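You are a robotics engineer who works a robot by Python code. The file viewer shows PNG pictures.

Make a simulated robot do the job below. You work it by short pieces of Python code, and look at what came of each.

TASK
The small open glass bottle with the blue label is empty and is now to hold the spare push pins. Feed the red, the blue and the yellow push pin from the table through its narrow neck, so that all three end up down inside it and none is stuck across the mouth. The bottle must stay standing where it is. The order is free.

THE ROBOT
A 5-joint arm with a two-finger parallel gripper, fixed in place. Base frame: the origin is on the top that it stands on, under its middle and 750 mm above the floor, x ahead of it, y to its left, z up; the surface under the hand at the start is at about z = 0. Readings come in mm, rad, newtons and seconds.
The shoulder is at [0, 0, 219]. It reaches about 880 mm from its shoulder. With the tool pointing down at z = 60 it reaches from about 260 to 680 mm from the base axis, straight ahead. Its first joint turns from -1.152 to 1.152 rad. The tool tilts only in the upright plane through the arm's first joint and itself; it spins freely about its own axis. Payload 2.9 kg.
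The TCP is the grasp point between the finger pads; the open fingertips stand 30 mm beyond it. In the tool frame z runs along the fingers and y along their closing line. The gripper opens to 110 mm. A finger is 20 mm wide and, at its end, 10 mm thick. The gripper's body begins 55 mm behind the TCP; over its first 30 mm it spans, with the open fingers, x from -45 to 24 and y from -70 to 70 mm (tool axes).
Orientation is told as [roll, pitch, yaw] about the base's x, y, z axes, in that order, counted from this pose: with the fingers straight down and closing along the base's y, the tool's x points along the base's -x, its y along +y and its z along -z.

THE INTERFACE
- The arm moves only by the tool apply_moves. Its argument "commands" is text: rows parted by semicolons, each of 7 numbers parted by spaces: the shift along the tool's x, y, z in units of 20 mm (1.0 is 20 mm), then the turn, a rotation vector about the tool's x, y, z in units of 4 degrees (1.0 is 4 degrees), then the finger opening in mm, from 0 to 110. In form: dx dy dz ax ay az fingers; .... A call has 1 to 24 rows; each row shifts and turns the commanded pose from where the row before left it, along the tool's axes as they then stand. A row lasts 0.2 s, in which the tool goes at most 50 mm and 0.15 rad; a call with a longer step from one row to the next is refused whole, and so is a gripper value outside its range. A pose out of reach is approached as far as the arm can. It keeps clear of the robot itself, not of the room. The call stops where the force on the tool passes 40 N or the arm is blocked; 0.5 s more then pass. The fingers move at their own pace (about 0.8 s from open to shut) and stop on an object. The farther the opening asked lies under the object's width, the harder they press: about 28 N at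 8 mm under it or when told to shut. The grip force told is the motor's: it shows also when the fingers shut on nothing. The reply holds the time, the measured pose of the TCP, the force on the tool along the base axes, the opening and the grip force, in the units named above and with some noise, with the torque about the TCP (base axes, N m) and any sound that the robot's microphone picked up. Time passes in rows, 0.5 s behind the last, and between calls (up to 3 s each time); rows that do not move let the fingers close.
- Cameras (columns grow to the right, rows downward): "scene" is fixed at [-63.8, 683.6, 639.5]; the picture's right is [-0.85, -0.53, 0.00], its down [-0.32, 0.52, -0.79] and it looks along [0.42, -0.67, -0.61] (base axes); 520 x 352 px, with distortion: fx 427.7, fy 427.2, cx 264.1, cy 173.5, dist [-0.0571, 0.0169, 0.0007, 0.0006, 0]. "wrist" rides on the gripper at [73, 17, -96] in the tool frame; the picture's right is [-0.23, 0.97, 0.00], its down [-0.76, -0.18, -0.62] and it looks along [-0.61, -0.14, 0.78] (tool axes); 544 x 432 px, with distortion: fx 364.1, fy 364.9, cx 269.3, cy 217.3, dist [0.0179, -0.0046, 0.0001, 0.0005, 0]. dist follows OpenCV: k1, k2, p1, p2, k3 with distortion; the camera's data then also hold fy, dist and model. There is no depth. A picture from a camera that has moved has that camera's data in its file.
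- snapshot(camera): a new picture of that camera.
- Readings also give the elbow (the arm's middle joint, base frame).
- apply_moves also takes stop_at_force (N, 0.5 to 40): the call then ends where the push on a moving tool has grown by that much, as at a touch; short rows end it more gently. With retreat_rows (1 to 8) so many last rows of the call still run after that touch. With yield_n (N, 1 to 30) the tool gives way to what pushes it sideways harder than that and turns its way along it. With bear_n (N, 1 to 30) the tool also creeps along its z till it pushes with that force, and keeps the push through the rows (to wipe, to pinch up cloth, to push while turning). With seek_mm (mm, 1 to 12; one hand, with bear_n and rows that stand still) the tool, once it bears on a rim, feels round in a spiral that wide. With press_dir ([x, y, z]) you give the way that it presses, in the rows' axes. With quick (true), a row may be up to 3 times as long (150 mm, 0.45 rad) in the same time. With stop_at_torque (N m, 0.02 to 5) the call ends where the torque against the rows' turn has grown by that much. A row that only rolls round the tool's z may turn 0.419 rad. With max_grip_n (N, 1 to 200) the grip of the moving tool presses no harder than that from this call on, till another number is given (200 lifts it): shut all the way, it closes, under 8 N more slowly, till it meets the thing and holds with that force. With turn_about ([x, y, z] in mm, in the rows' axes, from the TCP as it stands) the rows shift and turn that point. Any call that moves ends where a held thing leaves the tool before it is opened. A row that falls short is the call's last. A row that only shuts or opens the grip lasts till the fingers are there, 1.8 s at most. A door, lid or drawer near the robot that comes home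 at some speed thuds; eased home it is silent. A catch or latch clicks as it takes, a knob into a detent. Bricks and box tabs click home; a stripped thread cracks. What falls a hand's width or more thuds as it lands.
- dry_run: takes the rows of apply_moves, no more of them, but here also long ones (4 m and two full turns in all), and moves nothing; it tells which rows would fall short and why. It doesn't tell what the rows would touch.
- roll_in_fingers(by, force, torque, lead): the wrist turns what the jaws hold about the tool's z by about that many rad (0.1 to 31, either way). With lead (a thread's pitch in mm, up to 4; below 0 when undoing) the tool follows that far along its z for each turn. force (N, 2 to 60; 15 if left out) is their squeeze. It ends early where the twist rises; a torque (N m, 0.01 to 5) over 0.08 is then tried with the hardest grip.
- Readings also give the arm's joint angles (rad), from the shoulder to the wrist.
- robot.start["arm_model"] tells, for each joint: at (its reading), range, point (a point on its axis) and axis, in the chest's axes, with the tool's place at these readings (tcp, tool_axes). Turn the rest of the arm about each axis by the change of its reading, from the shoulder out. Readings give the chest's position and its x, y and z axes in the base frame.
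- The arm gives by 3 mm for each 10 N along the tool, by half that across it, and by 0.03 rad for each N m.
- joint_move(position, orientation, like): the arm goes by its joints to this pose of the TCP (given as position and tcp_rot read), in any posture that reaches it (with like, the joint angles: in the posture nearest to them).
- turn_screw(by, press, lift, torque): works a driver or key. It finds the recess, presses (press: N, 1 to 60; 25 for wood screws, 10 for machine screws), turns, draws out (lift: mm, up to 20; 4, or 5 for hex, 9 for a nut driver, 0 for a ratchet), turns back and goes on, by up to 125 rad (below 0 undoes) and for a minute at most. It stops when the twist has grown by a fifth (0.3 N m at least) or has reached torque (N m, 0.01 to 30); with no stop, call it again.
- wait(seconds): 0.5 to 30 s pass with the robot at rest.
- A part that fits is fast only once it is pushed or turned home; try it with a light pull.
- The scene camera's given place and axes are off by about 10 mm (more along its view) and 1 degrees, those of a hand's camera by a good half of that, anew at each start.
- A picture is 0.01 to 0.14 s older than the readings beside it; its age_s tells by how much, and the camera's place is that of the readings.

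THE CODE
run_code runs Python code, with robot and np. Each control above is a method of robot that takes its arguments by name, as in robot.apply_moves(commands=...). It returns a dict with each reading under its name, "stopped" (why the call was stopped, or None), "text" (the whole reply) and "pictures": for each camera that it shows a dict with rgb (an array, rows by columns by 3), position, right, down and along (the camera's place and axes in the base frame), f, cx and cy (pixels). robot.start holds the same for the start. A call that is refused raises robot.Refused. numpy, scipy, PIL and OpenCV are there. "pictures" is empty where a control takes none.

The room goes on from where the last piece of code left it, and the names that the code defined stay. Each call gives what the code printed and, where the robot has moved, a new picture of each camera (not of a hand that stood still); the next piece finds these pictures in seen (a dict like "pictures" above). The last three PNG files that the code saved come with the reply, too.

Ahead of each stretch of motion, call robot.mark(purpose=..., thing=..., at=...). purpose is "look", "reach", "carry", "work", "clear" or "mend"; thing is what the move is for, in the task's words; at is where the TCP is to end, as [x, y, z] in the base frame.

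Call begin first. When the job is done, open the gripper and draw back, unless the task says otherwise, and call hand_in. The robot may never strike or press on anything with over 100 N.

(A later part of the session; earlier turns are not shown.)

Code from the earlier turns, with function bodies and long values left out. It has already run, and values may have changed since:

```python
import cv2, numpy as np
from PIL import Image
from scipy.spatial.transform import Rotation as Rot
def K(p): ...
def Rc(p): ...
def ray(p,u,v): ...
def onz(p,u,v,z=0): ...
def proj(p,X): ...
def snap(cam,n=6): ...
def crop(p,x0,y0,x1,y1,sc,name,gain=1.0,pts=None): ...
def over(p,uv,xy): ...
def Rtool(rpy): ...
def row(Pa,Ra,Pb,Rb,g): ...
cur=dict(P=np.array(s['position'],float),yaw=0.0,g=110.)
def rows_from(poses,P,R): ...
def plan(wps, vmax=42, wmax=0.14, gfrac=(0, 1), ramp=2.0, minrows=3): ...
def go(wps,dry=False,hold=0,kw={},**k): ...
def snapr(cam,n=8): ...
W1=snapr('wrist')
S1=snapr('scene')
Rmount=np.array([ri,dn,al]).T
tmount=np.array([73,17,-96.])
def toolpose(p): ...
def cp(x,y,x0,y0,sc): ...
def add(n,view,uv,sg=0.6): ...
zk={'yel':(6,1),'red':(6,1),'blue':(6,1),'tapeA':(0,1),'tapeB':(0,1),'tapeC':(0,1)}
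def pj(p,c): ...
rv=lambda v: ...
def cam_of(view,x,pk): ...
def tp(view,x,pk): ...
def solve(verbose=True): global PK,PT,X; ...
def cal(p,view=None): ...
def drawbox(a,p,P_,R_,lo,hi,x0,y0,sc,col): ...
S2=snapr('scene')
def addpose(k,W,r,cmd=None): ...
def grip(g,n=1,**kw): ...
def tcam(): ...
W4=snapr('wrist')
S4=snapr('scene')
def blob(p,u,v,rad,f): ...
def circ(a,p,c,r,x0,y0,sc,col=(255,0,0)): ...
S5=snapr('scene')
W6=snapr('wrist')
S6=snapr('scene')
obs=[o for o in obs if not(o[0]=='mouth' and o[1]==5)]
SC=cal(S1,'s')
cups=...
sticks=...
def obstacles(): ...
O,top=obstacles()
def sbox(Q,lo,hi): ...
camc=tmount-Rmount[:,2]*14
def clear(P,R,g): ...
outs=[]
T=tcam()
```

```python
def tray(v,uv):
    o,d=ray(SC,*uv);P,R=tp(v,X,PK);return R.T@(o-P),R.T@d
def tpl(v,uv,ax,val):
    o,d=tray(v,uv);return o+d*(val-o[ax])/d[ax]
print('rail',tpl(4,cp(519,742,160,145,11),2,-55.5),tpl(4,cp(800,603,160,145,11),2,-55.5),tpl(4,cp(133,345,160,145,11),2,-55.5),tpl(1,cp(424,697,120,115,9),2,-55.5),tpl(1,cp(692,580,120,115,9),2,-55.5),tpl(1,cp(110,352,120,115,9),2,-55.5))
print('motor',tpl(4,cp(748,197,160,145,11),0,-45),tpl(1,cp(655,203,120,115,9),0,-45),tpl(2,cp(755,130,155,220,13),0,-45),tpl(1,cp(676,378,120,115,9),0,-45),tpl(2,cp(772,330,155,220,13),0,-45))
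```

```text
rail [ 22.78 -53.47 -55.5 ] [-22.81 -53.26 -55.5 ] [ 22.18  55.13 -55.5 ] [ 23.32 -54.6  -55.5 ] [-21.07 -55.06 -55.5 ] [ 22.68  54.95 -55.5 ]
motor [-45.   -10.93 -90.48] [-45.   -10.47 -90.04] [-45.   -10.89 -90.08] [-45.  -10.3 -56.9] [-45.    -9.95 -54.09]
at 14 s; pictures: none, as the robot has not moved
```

```python
camc=tmount-Rmount[:,2]*14
def clear(P,R,g):
    out=[]
    for n,pts in O.items():
        Q=(pts-P)@R
        rr=np.hypot(Q[:,0],Q[:,1])
        a=np.array([30,7,-112.]);b=camc;t=np.clip((Q-a)@(b-a)/np.dot(b-a,b-a),0,1)
        D=dict(body=sbox(Q,(-24,-56,-100),(24,56,-55)),motor=sbox(Q,(-45,-13,-92),(-20,13,-55)),carr=sbox(Q,(-12,-g/2-17,-55),(12,g/2+17,-38)),fing=sbox(Q,(-10.5,-g/2-15,-55),(10.5,g/2+15,2)),tip=sbox(Q,(-10,-g/2-11,0),(10,g/2+11,30)),
          wrist=np.hypot(np.maximum(rr-35,0),np.maximum(Q[:,2]+98,0)),cam=sbox((Q-camc)@Rmount,(-13,-13,-13),(13,13,13)),rod=np.linalg.norm(Q-a-t[:,None]*(b-a),axis=1)-7)
        out+=[(round(float(d.min()),1),k,n) for k,d in D.items()]
    return sorted(out)
def tcp_for(pin,yaw,off,z=33.5):
    R=Rtool([0,0,np.radians(yaw)]); return np.r_[PT[pin][:2],z]-R[:,0]*off,R
for n in('red','blue'):
    print(n)
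    for yaw in range(-145,225,5):
        res=[]
        for off in(-4,0,4):
            P_,R_=tcp_for(n,yaw,off)
            res.append((sorted(sum([clear(P_+[0,0,z],R_,16)[:1] for z in(0,10,20,30,45,60)],[]))[0],off))
        if max(res)[0][0]>4: print(yaw,max(res),'centred',res[1][0])
```

```text
red
-145 ((9.4, 'motor', 'pink'), -4) centred (5.4, 'motor', 'pink')
-140 ((9.7, 'motor', 'pink'), -4) centred (5.7, 'motor', 'pink')
-135 ((9.3, 'motor', 'pink'), -4) centred (5.3, 'motor', 'pink')
-130 ((8.5, 'motor', 'pink'), -4) centred (4.5, 'motor', 'pink')
-125 ((8.0, 'motor', 'pink'), -4) centred (4.4, 'motor', 'pink')
-120 ((7.7, 'motor', 'pink'), -4) centred (4.2, 'motor', 'pink')
-115 ((8.7, 'motor', 'pink'), -4) centred (5.0, 'motor', 'pink')
-110 ((9.6, 'motor', 'pink'), -4) centred (7.0, 'motor', 'pink')
-105 ((10.8, 'body', 'bottle'), -4) centred (7.0, 'motor', 'pinkstick')
-100 ((10.0, 'body', 'pink'), -4) centred (6.0, 'body', 'pink')
-95 ((5.2, 'body', 'pink'), -4) centred (1.2, 'body', 'pink')
0 ((5.5, 'body', 'pinkstick'), 4) centred (1.5, 'body', 'pinkstick')
5 ((8.8, 'fing', 'bottle'), 4) centred (5.8, 'body', 'pinkstick')
10 ((9.6, 'body', 'pinkstick'), 0) centred (9.6, 'body', 'pinkstick')
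15 ((10.4, 'fing', 'bottle'), 0) centred (10.4, 'fing', 'bottle')
20 ((10.8, 'body', 'bottle'), -4) centred (10.1, 'fing', 'bottle')
25 ((10.8, 'body', 'bottle'), -4) centred (10.3, 'fing', 'bottle')
30 ((10.8, 'body', 'bottle'), -4) centred (10.7, 'fing', 'bottle')
35 ((10.8, 'body', 'bottle'), 4) centred (10.8, 'body', 'bottle')
40 ((10.8, 'body', 'bottle'), 4) centred (10.8, 'body', 'bottle')
45 ((10.8, 'body', 'bottle'), 4) centred (10.8, 'body', 'bottle')
50 ((10.8, 'body', 'bottle'), 4) centred (10.8, 'body', 'bottle')
55 ((8.8, 'rod', 'pinkstick'), 0) centred (8.8, 'rod', 'pinkstick')
60 ((4.4, 'rod', 'pinkstick'), 0) centred (4.4, 'rod', 'pinkstick')
180 ((5.5, 'body', 'pinkstick'), -4) centred (1.5, 'body', 'pinkstick')
185 ((8.8, 'fing', 'bottle'), -4) centred (5.8, 'body', 'pinkstick')
190 ((8.4, 'fing', 'bottle'), -4) centred (6.8, 'motor', 'pink')
195 ((8.2, 'fing', 'bottle'), -4) centred (5.4, 'motor', 'pink')
200 ((8.0, 'motor', 'pink'), -4) centred (4.1, 'motor', 'pink')
205 ((7.7, 'motor', 'pink'), -4) centred (4.0, 'motor', 'pink')
210 ((8.6, 'motor', 'pink'), -4) centred (4.6, 'motor', 'pink')
215 ((9.4, 'motor', 'pink'), -4) centred (5.4, 'motor', 'pink')
220 ((9.7, 'motor', 'pink'), -4) centred (5.7, 'motor', 'pink')
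blue
-145 ((10.9, 'motor', 'teal'), -4) centred (7.9, 'motor', 'teal')
-140 ((12.6, 'motor', 'teal'), -4) centred (10.1, 'motor', 'teal')
-135 ((10.6, 'cam', 'greystick'), -4) centred (7.3, 'body', 'teal')
-25 ((4.9, 'body', 'grey'), 4) centred (1.7, 'cam', 'silverstick')
-20 ((5.3, 'cam', 'silverstick'), 4) centred (1.5, 'cam', 'silverstick')
-15 ((5.1, 'cam', 'silverstick'), 4) centred (3.2, 'cam', 'silverstick')
-10 ((5.3, 'body', 'grey'), 0) centred (5.3, 'body', 'grey')
10 ((4.1, 'cam', 'tealstick'), -4) centred (1.3, 'body', 'grey')
45 ((4.1, 'cam', 'tealstick'), 0) centred (4.1, 'cam', 'tealstick')
50 ((6.7, 'body', 'teal'), 4) centred (2.7, 'body', 'teal')
155 ((4.9, 'body', 'grey'), 4) centred (4.9, 'body', 'grey')
160 ((5.8, 'body', 'grey'), 0) centred (5.8, 'body', 'grey')
165 ((5.9, 'body', 'grey'), -4) centred (5.7, 'motor', 'teal')
170 ((5.3, 'body', 'grey'), 0) centred (5.3, 'body', 'grey')
200 ((5.2, 'motor', 'teal'), 0) centred (5.2, 'motor', 'teal')
205 ((5.5, 'motor', 'teal'), 0) centred (5.5, 'motor', 'teal')
210 ((8.5, 'body', 'grey'), -4) centred (6.8, 'motor', 'teal')
215 ((10.9, 'motor', 'teal'), -4) centred (7.9, 'motor', 'teal')
220 ((12.6, 'motor', 'teal'), -4) centred (10.1, 'motor', 'teal')
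at 14 s; pictures: none, as the robot has not moved
```

```python
def overlay(W,v,name,sc=2.5,names=None):
    c=cal(W,v);a=crop(W,0,0,W['rgb'].shape[1],W['rgb'].shape[0],sc,None,1.3)
    for n,pts in O.items():
        pts=pts[:48] if n in cups or n=='empty' else pts
        pts=pts[(pts-c['position'])@c['along']>30]
        if len(pts):
            for q in (proj(c,pts)+.5)*sc-.5:
                if np.abs(q).max()<3000: cv2.circle(a,(int(round(q[0])),int(round(q[1]))),2,(255,0,0) if 'stick' not in n else (0,0,255),-1)
    Image.fromarray(a).save(name)
overlay(W6,5,'a.png');overlay(W1,1,'b.png')
def pathclear(wps,g=None,**k):
    Q=np.vstack([[*cur['P'],cur['yaw'],cur['g']],plan(wps,**k)]);n=len(Q)
    t=np.arange(0,n+3,.1);F=np.array([np.interp(t,np.arange(n),Q[:,j]) for j in range(5)]).T
    L=F.copy()
    for i in range(1,len(t)): L[i]=L[i-1]+(F[i]-L[i-1])*0.02/0.2
    best={}
    for A in(F,L):
        for q in A[::3]:
            for d,a,b in clear(q[:3],Rtool([0,0,np.radians(q[3])]),g or q[4])[:6]:
                if (a,b) not in best or d<best[(a,b)][0]: best[(a,b)]=(d,q[:4].round(0))
    print(n-1,'rows',sorted([(v[0],k,list(map(int,v[1]))) for k,v in best.items()])[:7])
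Pr,_=tcp_for('red',-105,-4);Pr=Pr+[-.1,-.1,0];print(Pr)
wp=[(284,314,124,-109.5,22),(257,346,124,-105.5,19),(Pr[0]+.3,Pr[1]+1,90,-105,17),(*Pr,-105,17)]
pathclear(wp,vmax=18)
```

```text
[252.52 349.92  33.5 ]
11 rows [(2.8, ('tip', 'bottle'), [288, 309, 110, -110]), (10.8, ('body', 'bottle'), [253, 350, 34, -105]), (11.1, ('motor', 'pinkstick'), [254, 349, 96, -105]), (11.3, ('motor', 'pink'), [253, 350, 34, -105]), (12.4, ('fing', 'bottle'), [253, 350, 34, -105]), (14.4, ('body', 'pink'), [253, 350, 34, -105]), (15.2, ('carr', 'bottle'), [253, 350, 34, -105])]
at 14 s; pictures: a.png, b.png
```

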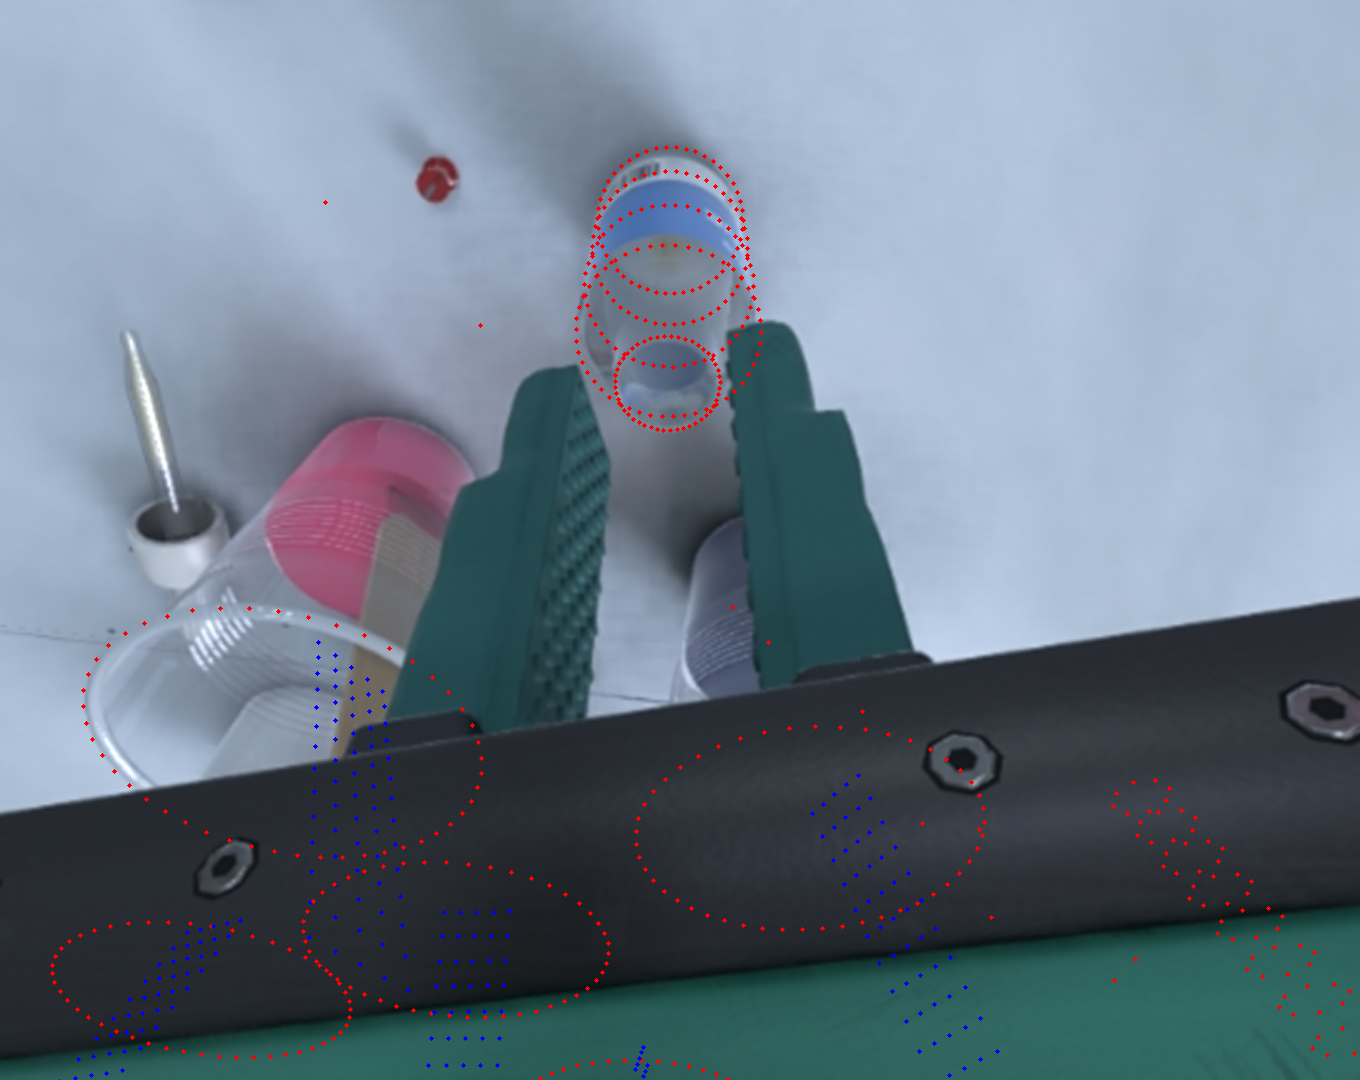

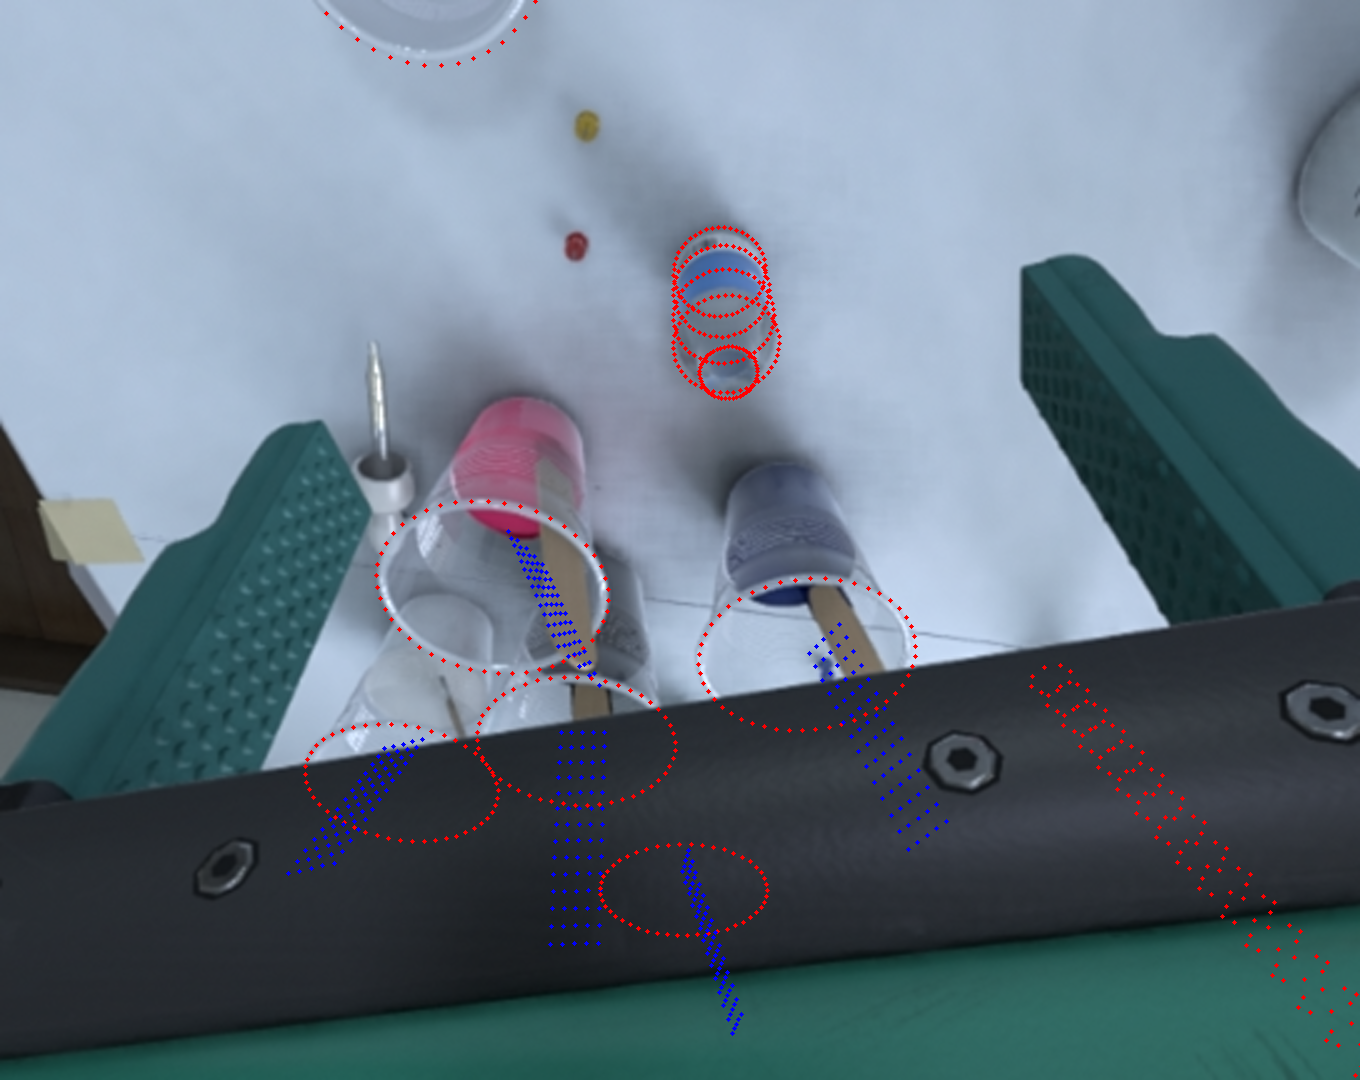

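```python
robot.mark(purpose='reach',thing='red push pin',at=[float(x) for x in Pr])
wp[0]=(285.5,312,124,-109.5,22)
r7=go(wp,vmax=18)
W7=snapr('wrist');addpose(7,W7,r7);print(toolpose(W7)[0])
crop(W7,220,110,320,210,10,'a.png',1.7,pts=proj(tcam(),[[-4,0,33],[-4,0,24],[-4,0,15.3]]));
```

```text
11 rows; stopped: None
clock: 17.1
position: [252.2, 350.5, 33.4]
tcp_rot: [0.0, -0.001, -1.835]
force: [0.1, 1.3, -0.6]
ft_torque: [0.01, -0.03, 0.01]
grip_width: 16.4
grasp_force: 0.0
joint angles: [-0.946, 0.565, 0.0, 1.937, 0.0, 0.642, 2.782]

[252.45 349.37  33.78]
at 17 s; pictures: scene, wrist, a.png
```

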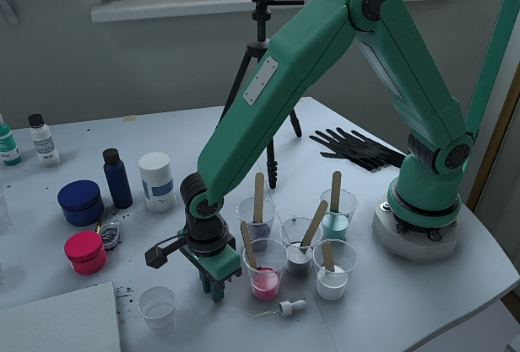

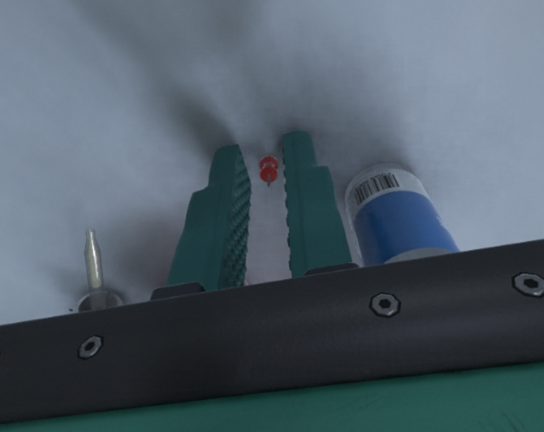

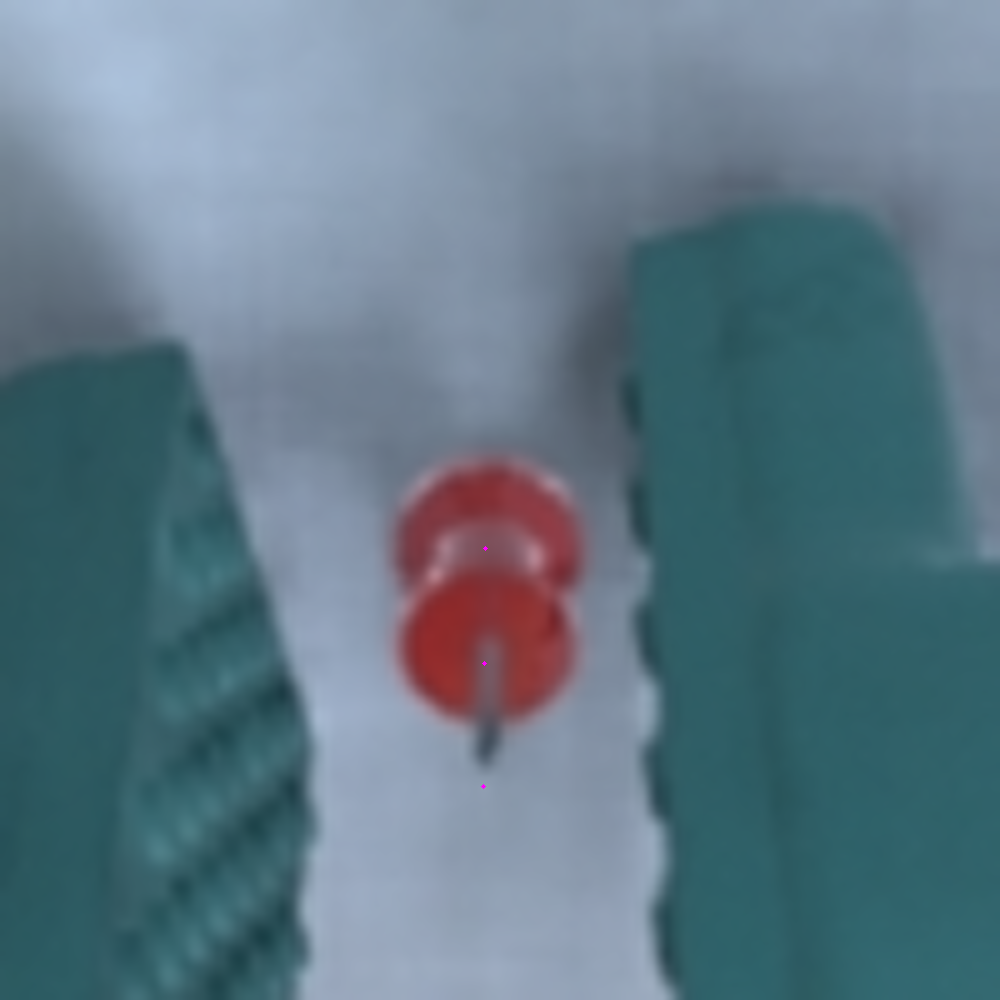

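```python
r8=grip(0,max_grip_n=8)
W8=snapr('wrist')
crop(W8,220,110,320,210,10,'a.png',1.7);
```

```text
stopped: None
clock: 18.0
position: [252.2, 350.3, 33.2]
tcp_rot: [0.0, -0.001, -1.835]
force: [-0.6, 0.2, -0.1]
mean force: [-0.02, 0.15, 0.08]
ft_torque: [-0.02, 0.03, 0.0]
grip_width: 6.5
grasp_force: 6.2
joint angles: [-0.946, 0.565, 0.0, 1.937, 0.0, 0.641, 2.782]
at 18 s; pictures: scene, wrist, a.png
```

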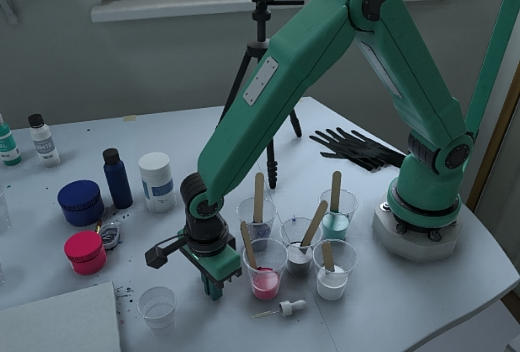

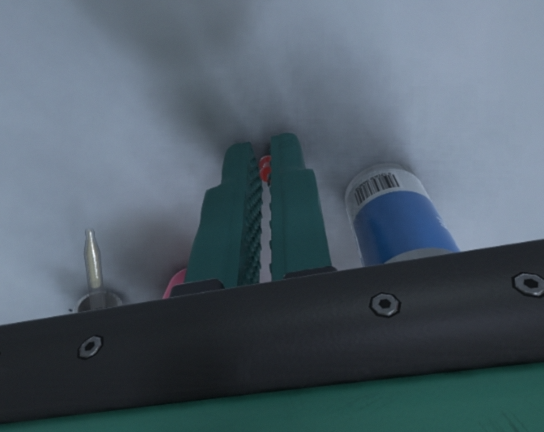

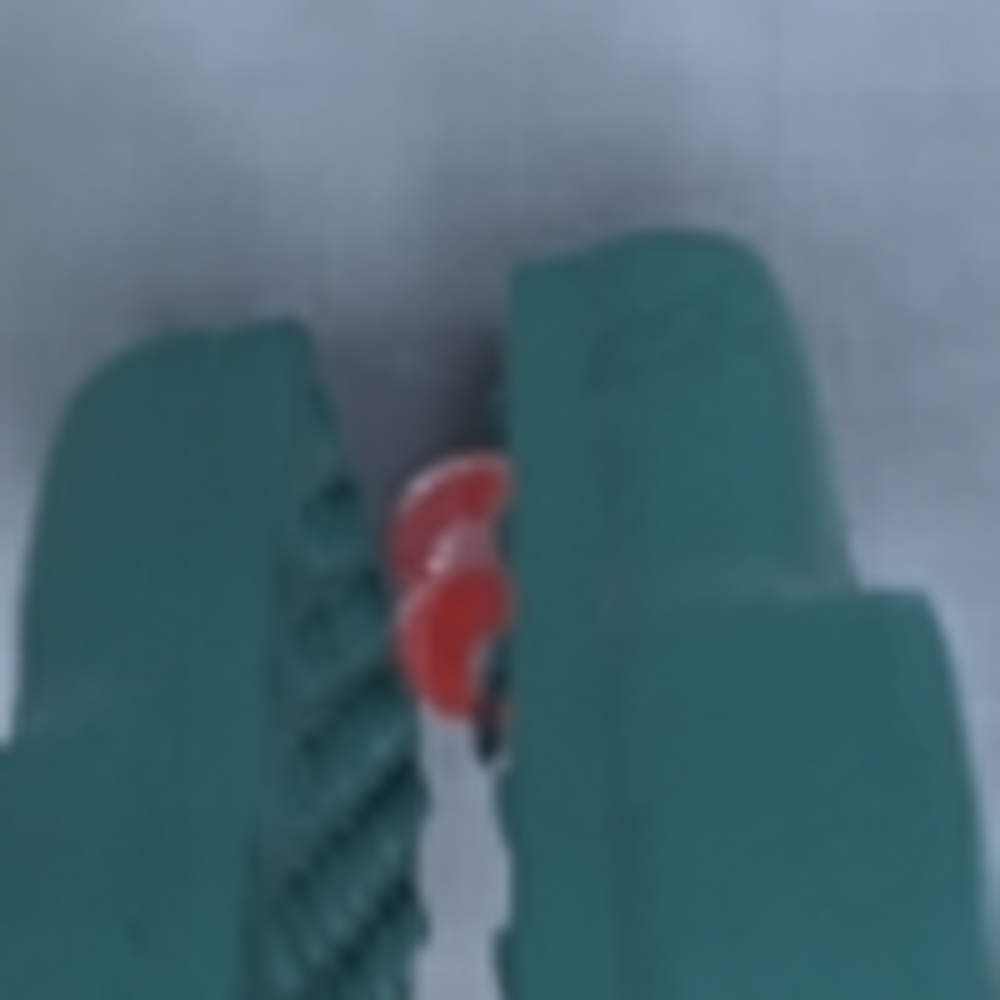

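```python
pin=onz(tcam(),*cp(487,645,220,110,10),33.5-9.4);print(pin)
R_=Rtool([0,0,np.radians(-110)]);Pt=np.r_[(PT['mouth']-R_@pin)[:2],110.5];print(Pt)
wp=[(Pr[0]+.3,Pr[1]+1,85,-105,0),(257,346,122,-105.5,0),(Pt[0]-7,Pt[1]+7,134,-109,0),(Pt[0],Pt[1],123,-110,0),(*Pt,-110,0)]
pathclear(wp,g=7,vmax=18,ramp=4)
robot.mark(purpose='carry',thing='red push pin',at=[float(x) for x in Pt])
r9=go(wp,vmax=18,ramp=4)
W9=snapr('wrist');S9=snapr('scene');addpose(9,W9,r9);print(toolpose(W9)[0])
a=crop(W9,220,110,320,210,10,None,1.6);circ(a,tcam(),[pin[0],pin[1],110.5-PT['mouth'][2]],7.5,220,110,10);Image.fromarray(a).save('a.png')
crop(S9,180,210,240,285,14,'b.png',1.6);
```

```text
[-3.25  0.29 24.1 ]
[289.3  312.84 110.5 ]
13 rows [(2.8, ('tip', 'bottle'), [289, 313, 110, -110]), (10.8, ('body', 'bottle'), [253, 350, 34, -105]), (11.3, ('motor', 'pink'), [253, 350, 34, -105]), (11.4, ('motor', 'pinkstick'), [254, 350, 95, -105]), (14.4, ('body', 'pink'), [253, 350, 34, -105]), (16.3, ('fing', 'bottle'), [253, 350, 34, -105]), (17.9, ('carr', 'bottle'), [253, 350, 34, -105])]
13 rows; stopped: stopped in row 11: the held thing left the tool; the commanded pose is now the measured one
clock: 20.5
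position: [289.0, 313.5, 126.6]
tcp_rot: [0.0, 0.0, -1.916]
force: [0.0, 0.9, 0.0]
ft_torque: [0.01, 0.0, 0.0]
grip_width: 0.1
grasp_force: 14.5
joint angles: [-0.827, 0.367, 0.0, 1.913, 0.0, 0.862, 2.745]

[287.77 313.49 124.55]
at 21 s; pictures: scene, wrist, a.png, b.png
```

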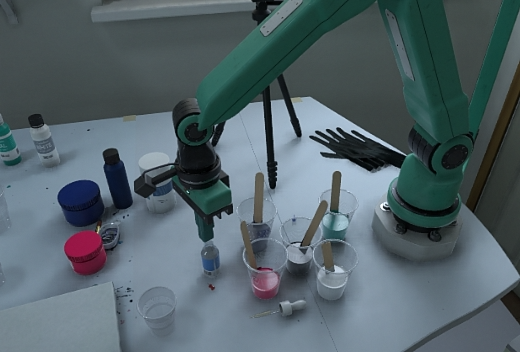

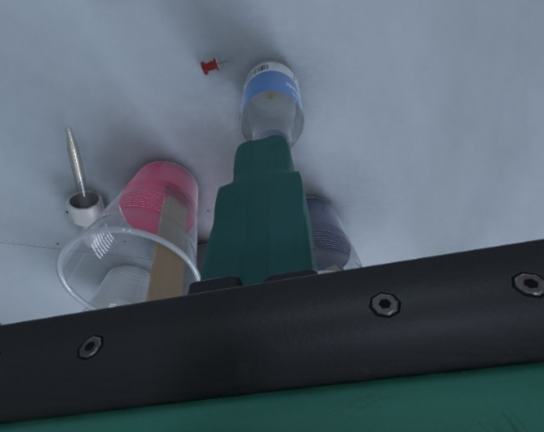

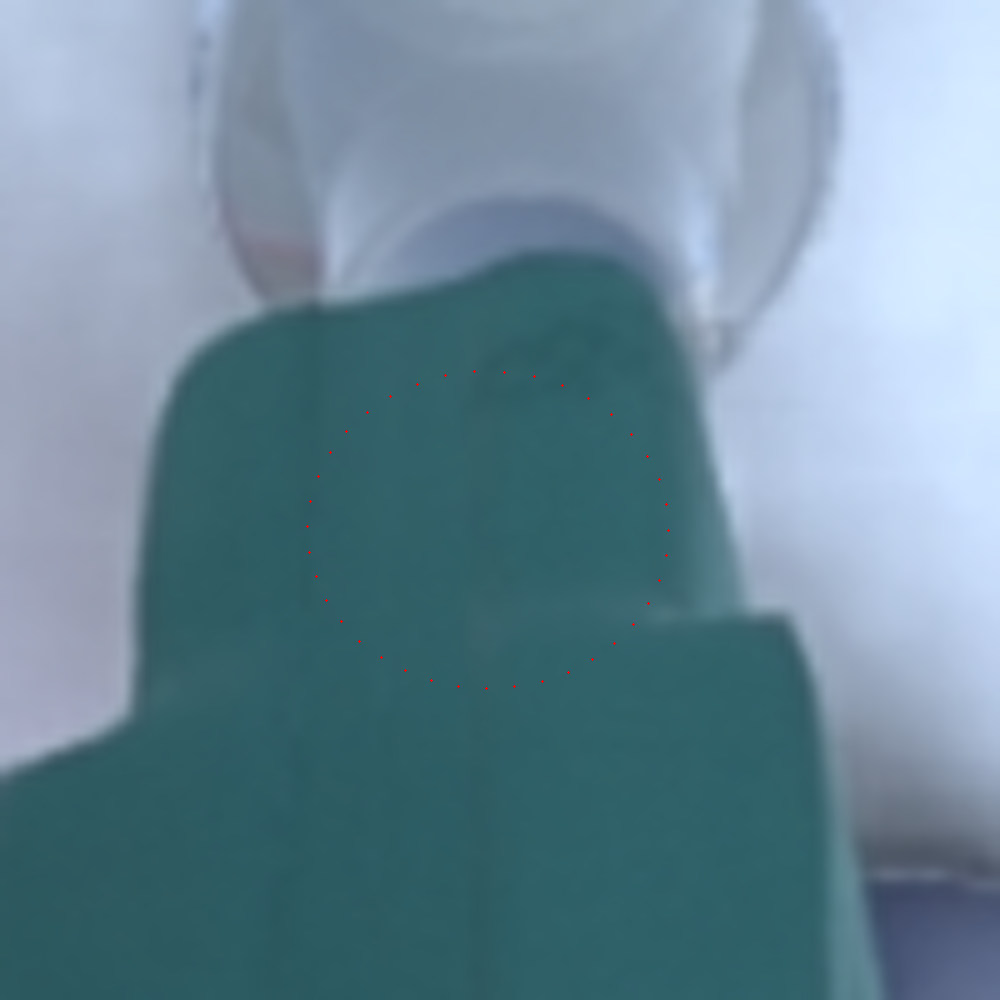

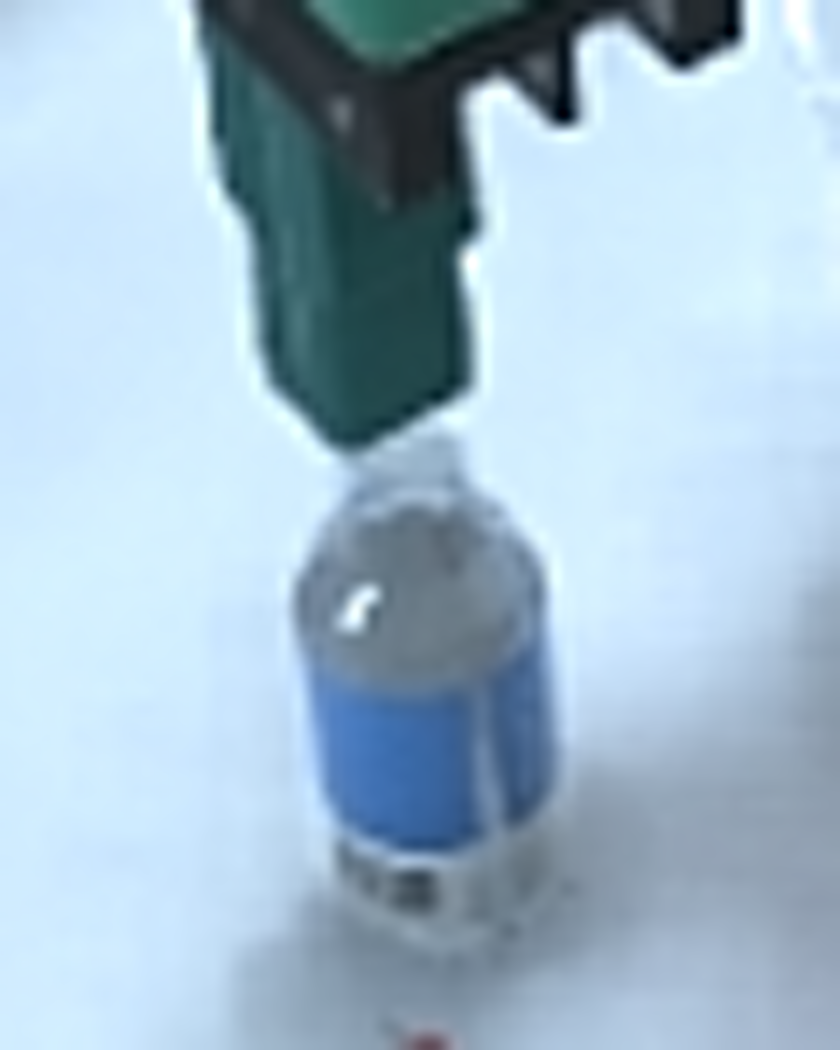

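```python
print(r9['text'])
cur.update(P=(np.array(r9['position'])+toolpose(W9)[0])/2,yaw=-109.8,g=0)
W9b=snapr('wrist',12);S9b=snapr('scene',12);print(toolpose(W9b)[0])
crop(W9b,190,45,250,90,22,'a.png',1.6);crop(S9b,195,265,230,300,28,'b.png',1.6)
print(np.abs(W9b['rgb']-W9['rgb'])[50:85,195:240].max())
```

```text
clock: 20.5
position: [289.0, 313.5, 126.6]
tcp_rot: [0.0, 0.0, -1.916]
force: [0.0, 0.9, 0.0]
ft_torque: [0.01, 0.0, 0.0]
grip_width: 0.1
grasp_force: 14.5
joint angles: [-0.827, 0.367, 0.0, 1.913, 0.0, 0.862, 2.745]
elbow: [101.6, 110.3, 528.1]
joints allow a turn about the tool's z of: [0.175, -5.76]
chest position: [0.9, -0.7, 220.5]
chest axes: [[1.0, 0.0, 0.0], [0.0, 1.0, 0.0], [0.0, 0.0, 1.0]]
stopped in row 11: the held thing left the tool; the commanded pose is now the measured one
[287.77 313.49 124.55]
2.2083333333333286
at 21 s; pictures: a.png, b.png
```

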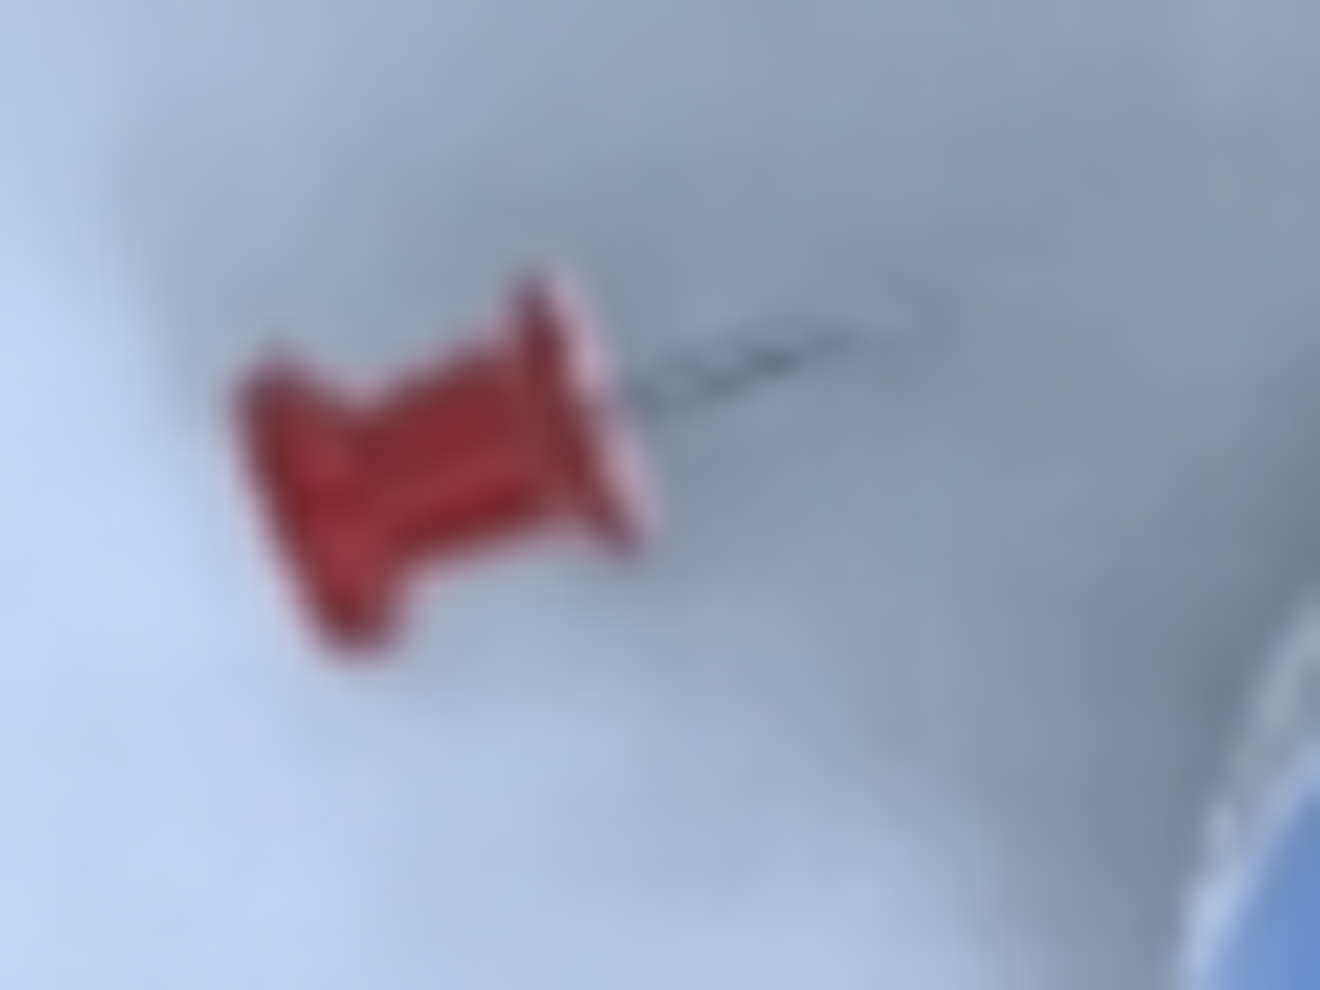

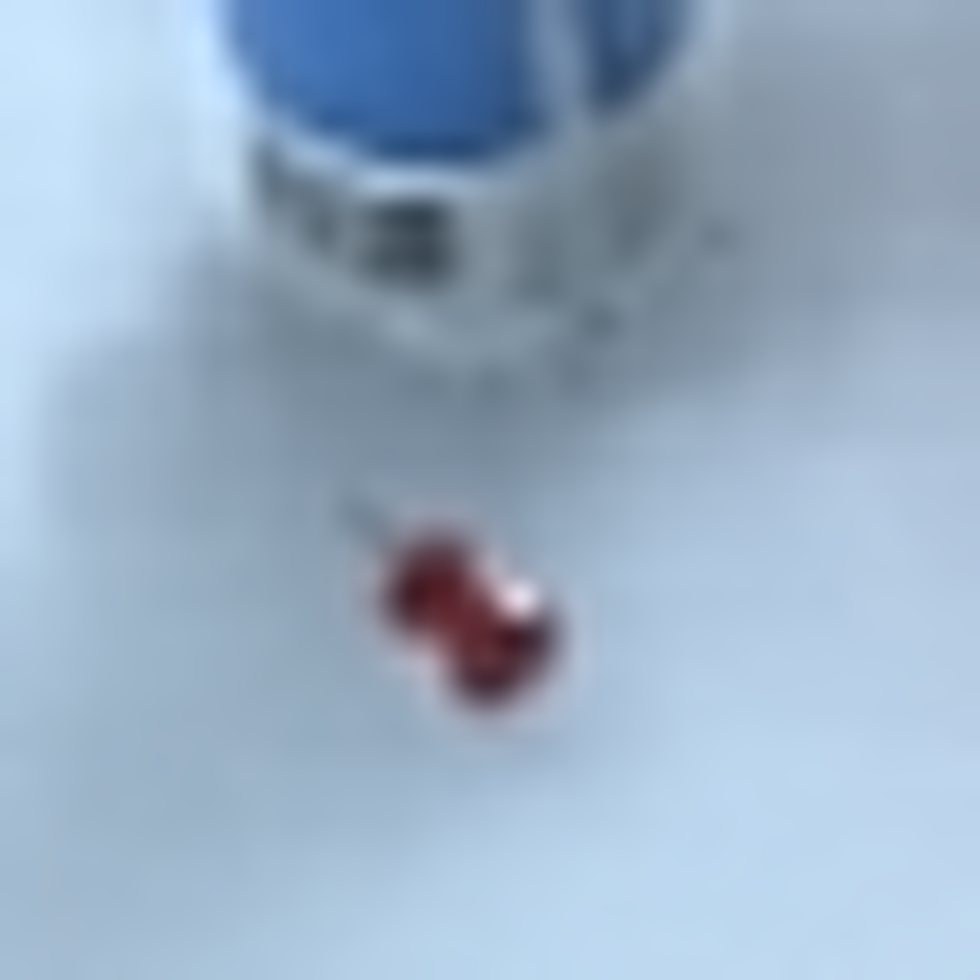

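```python
addpose(9,W9,r9)
add('mouth',9,cp(531,195+150,220,110,10),1.0);add('droptip',9,(68,128),1)
add('red',7,cp(489,593,220,110,10),.4);add('droptip',7,(89.5,229),1)
add('red2',9,cp(437,467,190,45,22),.4);add('red2','s',cp(466,621,195,265,28),.4);zk['red2']=(3.7,.3)
solve()
print(tp(9,X,PK)[0])
C9=cal(W9,9)
H=onz(C9,*cp(272,525,190,45,22),3.9);F=onz(C9,*cp(600,410,190,45,22),3.6);Tp=onz(C9,*cp(910,320,190,45,22),3.2)
print(H,F,Tp,np.linalg.norm(Tp-H),np.degrees(np.arctan2(*(Tp-H)[1::-1])),np.linalg.norm((F-PT['mouth'])[:2]))
crop(W6,240,125,295,180,20,'a.png',1.6);
```

```text
cost 14.669176488566205 wrist [-1.85  1.4  -3.91  0.01 -0.13  0.05] [0.35 0.41 0.45 0.15 0.14 0.08] scene [-6.16 13.47 -7.31 -0.09 -0.22 -0.34] pad [-0.1  -0.25]
blue [227.58 107.65   5.19] [1.02 1.38 0.59]
droptip [170.26 360.25  12.18] [0.88 0.45 1.04]
jar [494.64 219.26 120.87] [1.18 1.01 1.59]
mouth [288.55 309.59  77.31] [0.44 0.66 1.39]
pinkrim [183.24 288.88  89.88] [0.86 1.08 1.39]
pinkstick [226.07 289.96 148.25] [1.16 1.55 1.79]
red [251.68 346.21   4.97] [0.32 0.34 0.49]
red2 [265.33 340.06   3.76] [0.44 0.42 0.29]
tapeA [844.96  10.9   -0.16] [2.68 1.89 0.97]
tapeB [818.09 -13.09   0.04] [2.56 1.89 0.97]
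tapeC [ 601.64 -232.62   -0.14] [1.79 2.23 0.98]
yel [278.35 375.88   5.3 ] [0.34 0.37 0.55]
[]
[288.03 313.37 125.7 ]
[260.73 341.35   3.9 ] [269.79 338.85   3.6 ] [277.92 336.12   3.2 ] 17.98362232141291 -16.936914866703443 34.75791116060603
at 21 s; pictures: a.png
```

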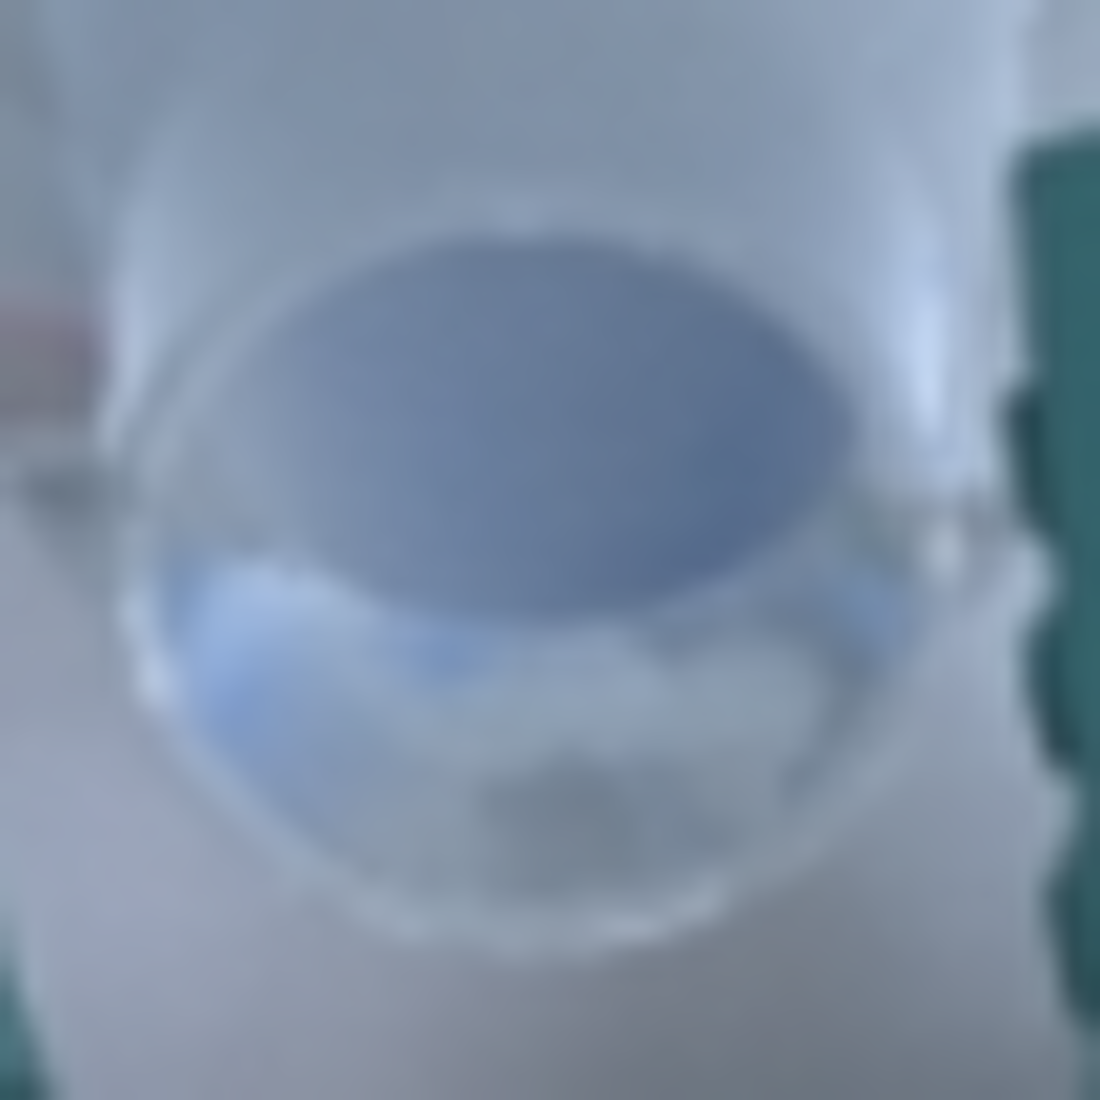

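```python
def Rpose(P,yaw,tilt):
    ph=np.arctan2(P[1],P[0]); return Rot.from_rotvec(np.radians(tilt)*np.array([-np.sin(ph),np.cos(ph),0])).as_matrix()@Rtool([0,0,np.radians(yaw)])
O,top=obstacles()
for n,c in cups.items():   # sticks lie along the cup wall
    t=sticks[n];u=(t-c)[:2];u/=np.linalg.norm(u);b=np.r_[c[:2]+21*u,3];w=np.array([-u[1],u[0],0])
    O[n+'stick']=np.vstack([O[n+'stick']]+[b+(t-b)*s_+w*k for s_ in np.linspace(.55,1,14) for k in(-9,-4.5,0,4.5,9)])
ax=(Tp-H);ax[2]=0;ax/=np.linalg.norm(ax);hc=np.r_[PT['red2'][:2],3.75]
def grasp2(yaw,tilt,off,g=15,gap=.6):
    P=hc+[0,0,27]
    for i in range(3):
        R=Rpose(P,yaw,tilt)
        P=hc-R@np.array([off,0,27.])
        low=min((P+R@np.array([a*9.6,b*(g/2+7),30]))[2] for a in(-1,1) for b in(-1,1))
        dz=(gap-low)/-R[2,2];P=P-R[:,2]*dz
    return P,R,27+dz
for tilt in(0,3,5,7,10):
  for yaw in(-17,-22,-27):
    for off in(-3,0):
        P_,R_,zc=grasp2(yaw,tilt,off)
        best={}
        for z in(0,10,20,30,45,60):
            for d,a,b in clear(P_-R_[:,2]*z,R_,15)[:5]: best[(a,b)]=min(d,best.get((a,b),99))
        print(tilt,yaw,off,'zc %.1f'%zc,sorted([(v,k) for k,v in best.items()])[:4])
overlay(W4,4,'a.png')
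```

```text
0 -17 -3 zc 26.9 [(-1.1, ('body', 'pinkstick')), (1.8, ('body', 'pink')), (7.1, ('fing', 'bottle')), (8.0, ('tip', 'bottle'))]
0 -17 0 zc 26.9 [(0.4, ('body', 'pinkstick')), (4.1, ('fing', 'bottle')), (4.6, ('body', 'pink')), (5.0, ('tip', 'bottle'))]
0 -22 -3 zc 26.9 [(-3.3, ('body', 'pinkstick')), (-0.9, ('body', 'pink')), (8.3, ('motor', 'bottle')), (8.9, ('body', 'bottle'))]
0 -22 0 zc 26.9 [(-2.6, ('body', 'pinkstick')), (2.1, ('body', 'pink')), (5.9, ('fing', 'bottle')), (6.5, ('tip', 'bottle'))]
0 -27 -3 zc 26.9 [(-2.2, ('body', 'pink')), (-1.7, ('body', 'pinkstick')), (8.3, ('motor', 'bottle')), (9.6, ('body', 'bottle'))]
0 -27 0 zc 26.9 [(-1.7, ('body', 'pinkstick')), (0.8, ('body', 'pink')), (7.5, ('fing', 'bottle')), (8.0, ('tip', 'bottle'))]
3 -17 -3 zc 27.7 [(2.2, ('body', 'pinkstick')), (5.5, ('body', 'pink')), (6.2, ('fing', 'bottle')), (7.6, ('tip', 'bottle'))]
3 -17 0 zc 27.7 [(3.3, ('fing', 'bottle')), (4.7, ('tip', 'bottle')), (4.8, ('body', 'pinkstick')), (8.0, ('body', 'pink'))]
3 -22 -3 zc 27.7 [(3.5, ('body', 'pink')), (3.9, ('body', 'pinkstick')), (8.2, ('fing', 'bottle')), (9.0, ('tip', 'bottle'))]
3 -22 0 zc 27.7 [(3.9, ('body', 'pinkstick')), (4.8, ('body', 'pink')), (5.1, ('fing', 'bottle')), (6.0, ('tip', 'bottle'))]
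3 -27 -3 zc 27.7 [(2.1, ('body', 'pink')), (5.7, ('body', 'pinkstick')), (9.3, ('motor', 'bottle')), (10.0, ('fing', 'bottle'))]
3 -27 0 zc 27.7 [(2.7, ('body', 'pink')), (5.7, ('body', 'pinkstick')), (7.0, ('fing', 'bottle')), (7.5, ('tip', 'bottle'))]
5 -17 -3 zc 28.2 [(5.9, ('fing', 'bottle')), (7.0, ('body', 'pinkstick')), (7.4, ('body', 'pink')), (7.4, ('tip', 'bottle'))]
5 -17 0 zc 28.3 [(2.9, ('fing', 'bottle')), (4.6, ('tip', 'bottle')), (8.7, ('carr', 'bottle')), (8.8, ('body', 'pinkstick'))]
5 -22 -3 zc 28.2 [(5.1, ('body', 'pink')), (7.8, ('fing', 'bottle')), (8.0, ('body', 'pinkstick')), (8.8, ('tip', 'bottle'))]
5 -22 0 zc 28.3 [(4.8, ('fing', 'bottle')), (5.9, ('tip', 'bottle')), (7.5, ('body', 'pink')), (8.6, ('body', 'pinkstick'))]
5 -27 -3 zc 28.2 [(3.8, ('body', 'pink')), (9.7, ('fing', 'bottle')), (9.8, ('body', 'pinkstick')), (10.1, ('motor', 'bottle'))]
5 -27 0 zc 28.2 [(5.5, ('body', 'pink')), (6.6, ('fing', 'bottle')), (7.4, ('tip', 'bottle')), (9.9, ('body', 'pinkstick'))]
7 -17 -3 zc 28.8 [(5.7, ('fing', 'bottle')), (7.4, ('tip', 'bottle')), (10.3, ('body', 'pink')), (11.4, ('carr', 'bottle'))]
7 -17 0 zc 28.9 [(2.8, ('fing', 'bottle')), (4.6, ('tip', 'bottle')), (8.5, ('carr', 'bottle')), (11.3, ('body', 'bottle'))]
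7 -22 -3 zc 28.8 [(7.4, ('fing', 'bottle')), (8.0, ('body', 'pink')), (8.8, ('tip', 'bottle')), (11.2, ('body', 'pinkstick'))]
7 -22 0 zc 28.9 [(4.4, ('fing', 'bottle')), (5.9, ('tip', 'bottle')), (10.3, ('body', 'pink')), (10.3, ('carr', 'bottle'))]
7 -27 -3 zc 28.7 [(6.7, ('body', 'pink')), (9.3, ('fing', 'bottle')), (10.2, ('tip', 'bottle')), (11.5, ('motor', 'bottle'))]
7 -27 0 zc 28.8 [(6.3, ('fing', 'bottle')), (7.2, ('tip', 'bottle')), (8.8, ('body', 'pink')), (11.6, ('motor', 'bottle'))]
10 -17 -3 zc 29.6 [(5.7, ('fing', 'bottle')), (7.5, ('tip', 'bottle')), (11.5, ('carr', 'bottle')), (12.8, ('body', 'empty'))]
10 -17 0 zc 29.8 [(2.8, ('fing', 'bottle')), (4.7, ('tip', 'bottle')), (8.9, ('carr', 'bottle')), (12.8, ('body', 'bottle'))]
10 -22 -3 zc 29.6 [(7.2, ('fing', 'bottle')), (8.8, ('tip', 'bottle')), (12.1, ('body', 'empty')), (13.2, ('carr', 'bottle'))]
10 -22 0 zc 29.7 [(4.3, ('fing', 'bottle')), (5.9, ('tip', 'bottle')), (10.3, ('carr', 'bottle')), (12.3, ('body', 'empty'))]
10 -27 -3 zc 29.5 [(9.1, ('fing', 'bottle')), (10.2, ('tip', 'bottle')), (11.3, ('body', 'empty')), (12.3, ('body', 'pink'))]
10 -27 0 zc 29.6 [(6.0, ('fing', 'bottle')), (7.2, ('tip', 'bottle')), (11.5, ('body', 'empty')), (12.0, ('carr', 'bottle'))]
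at 21 s; pictures: a.png
```

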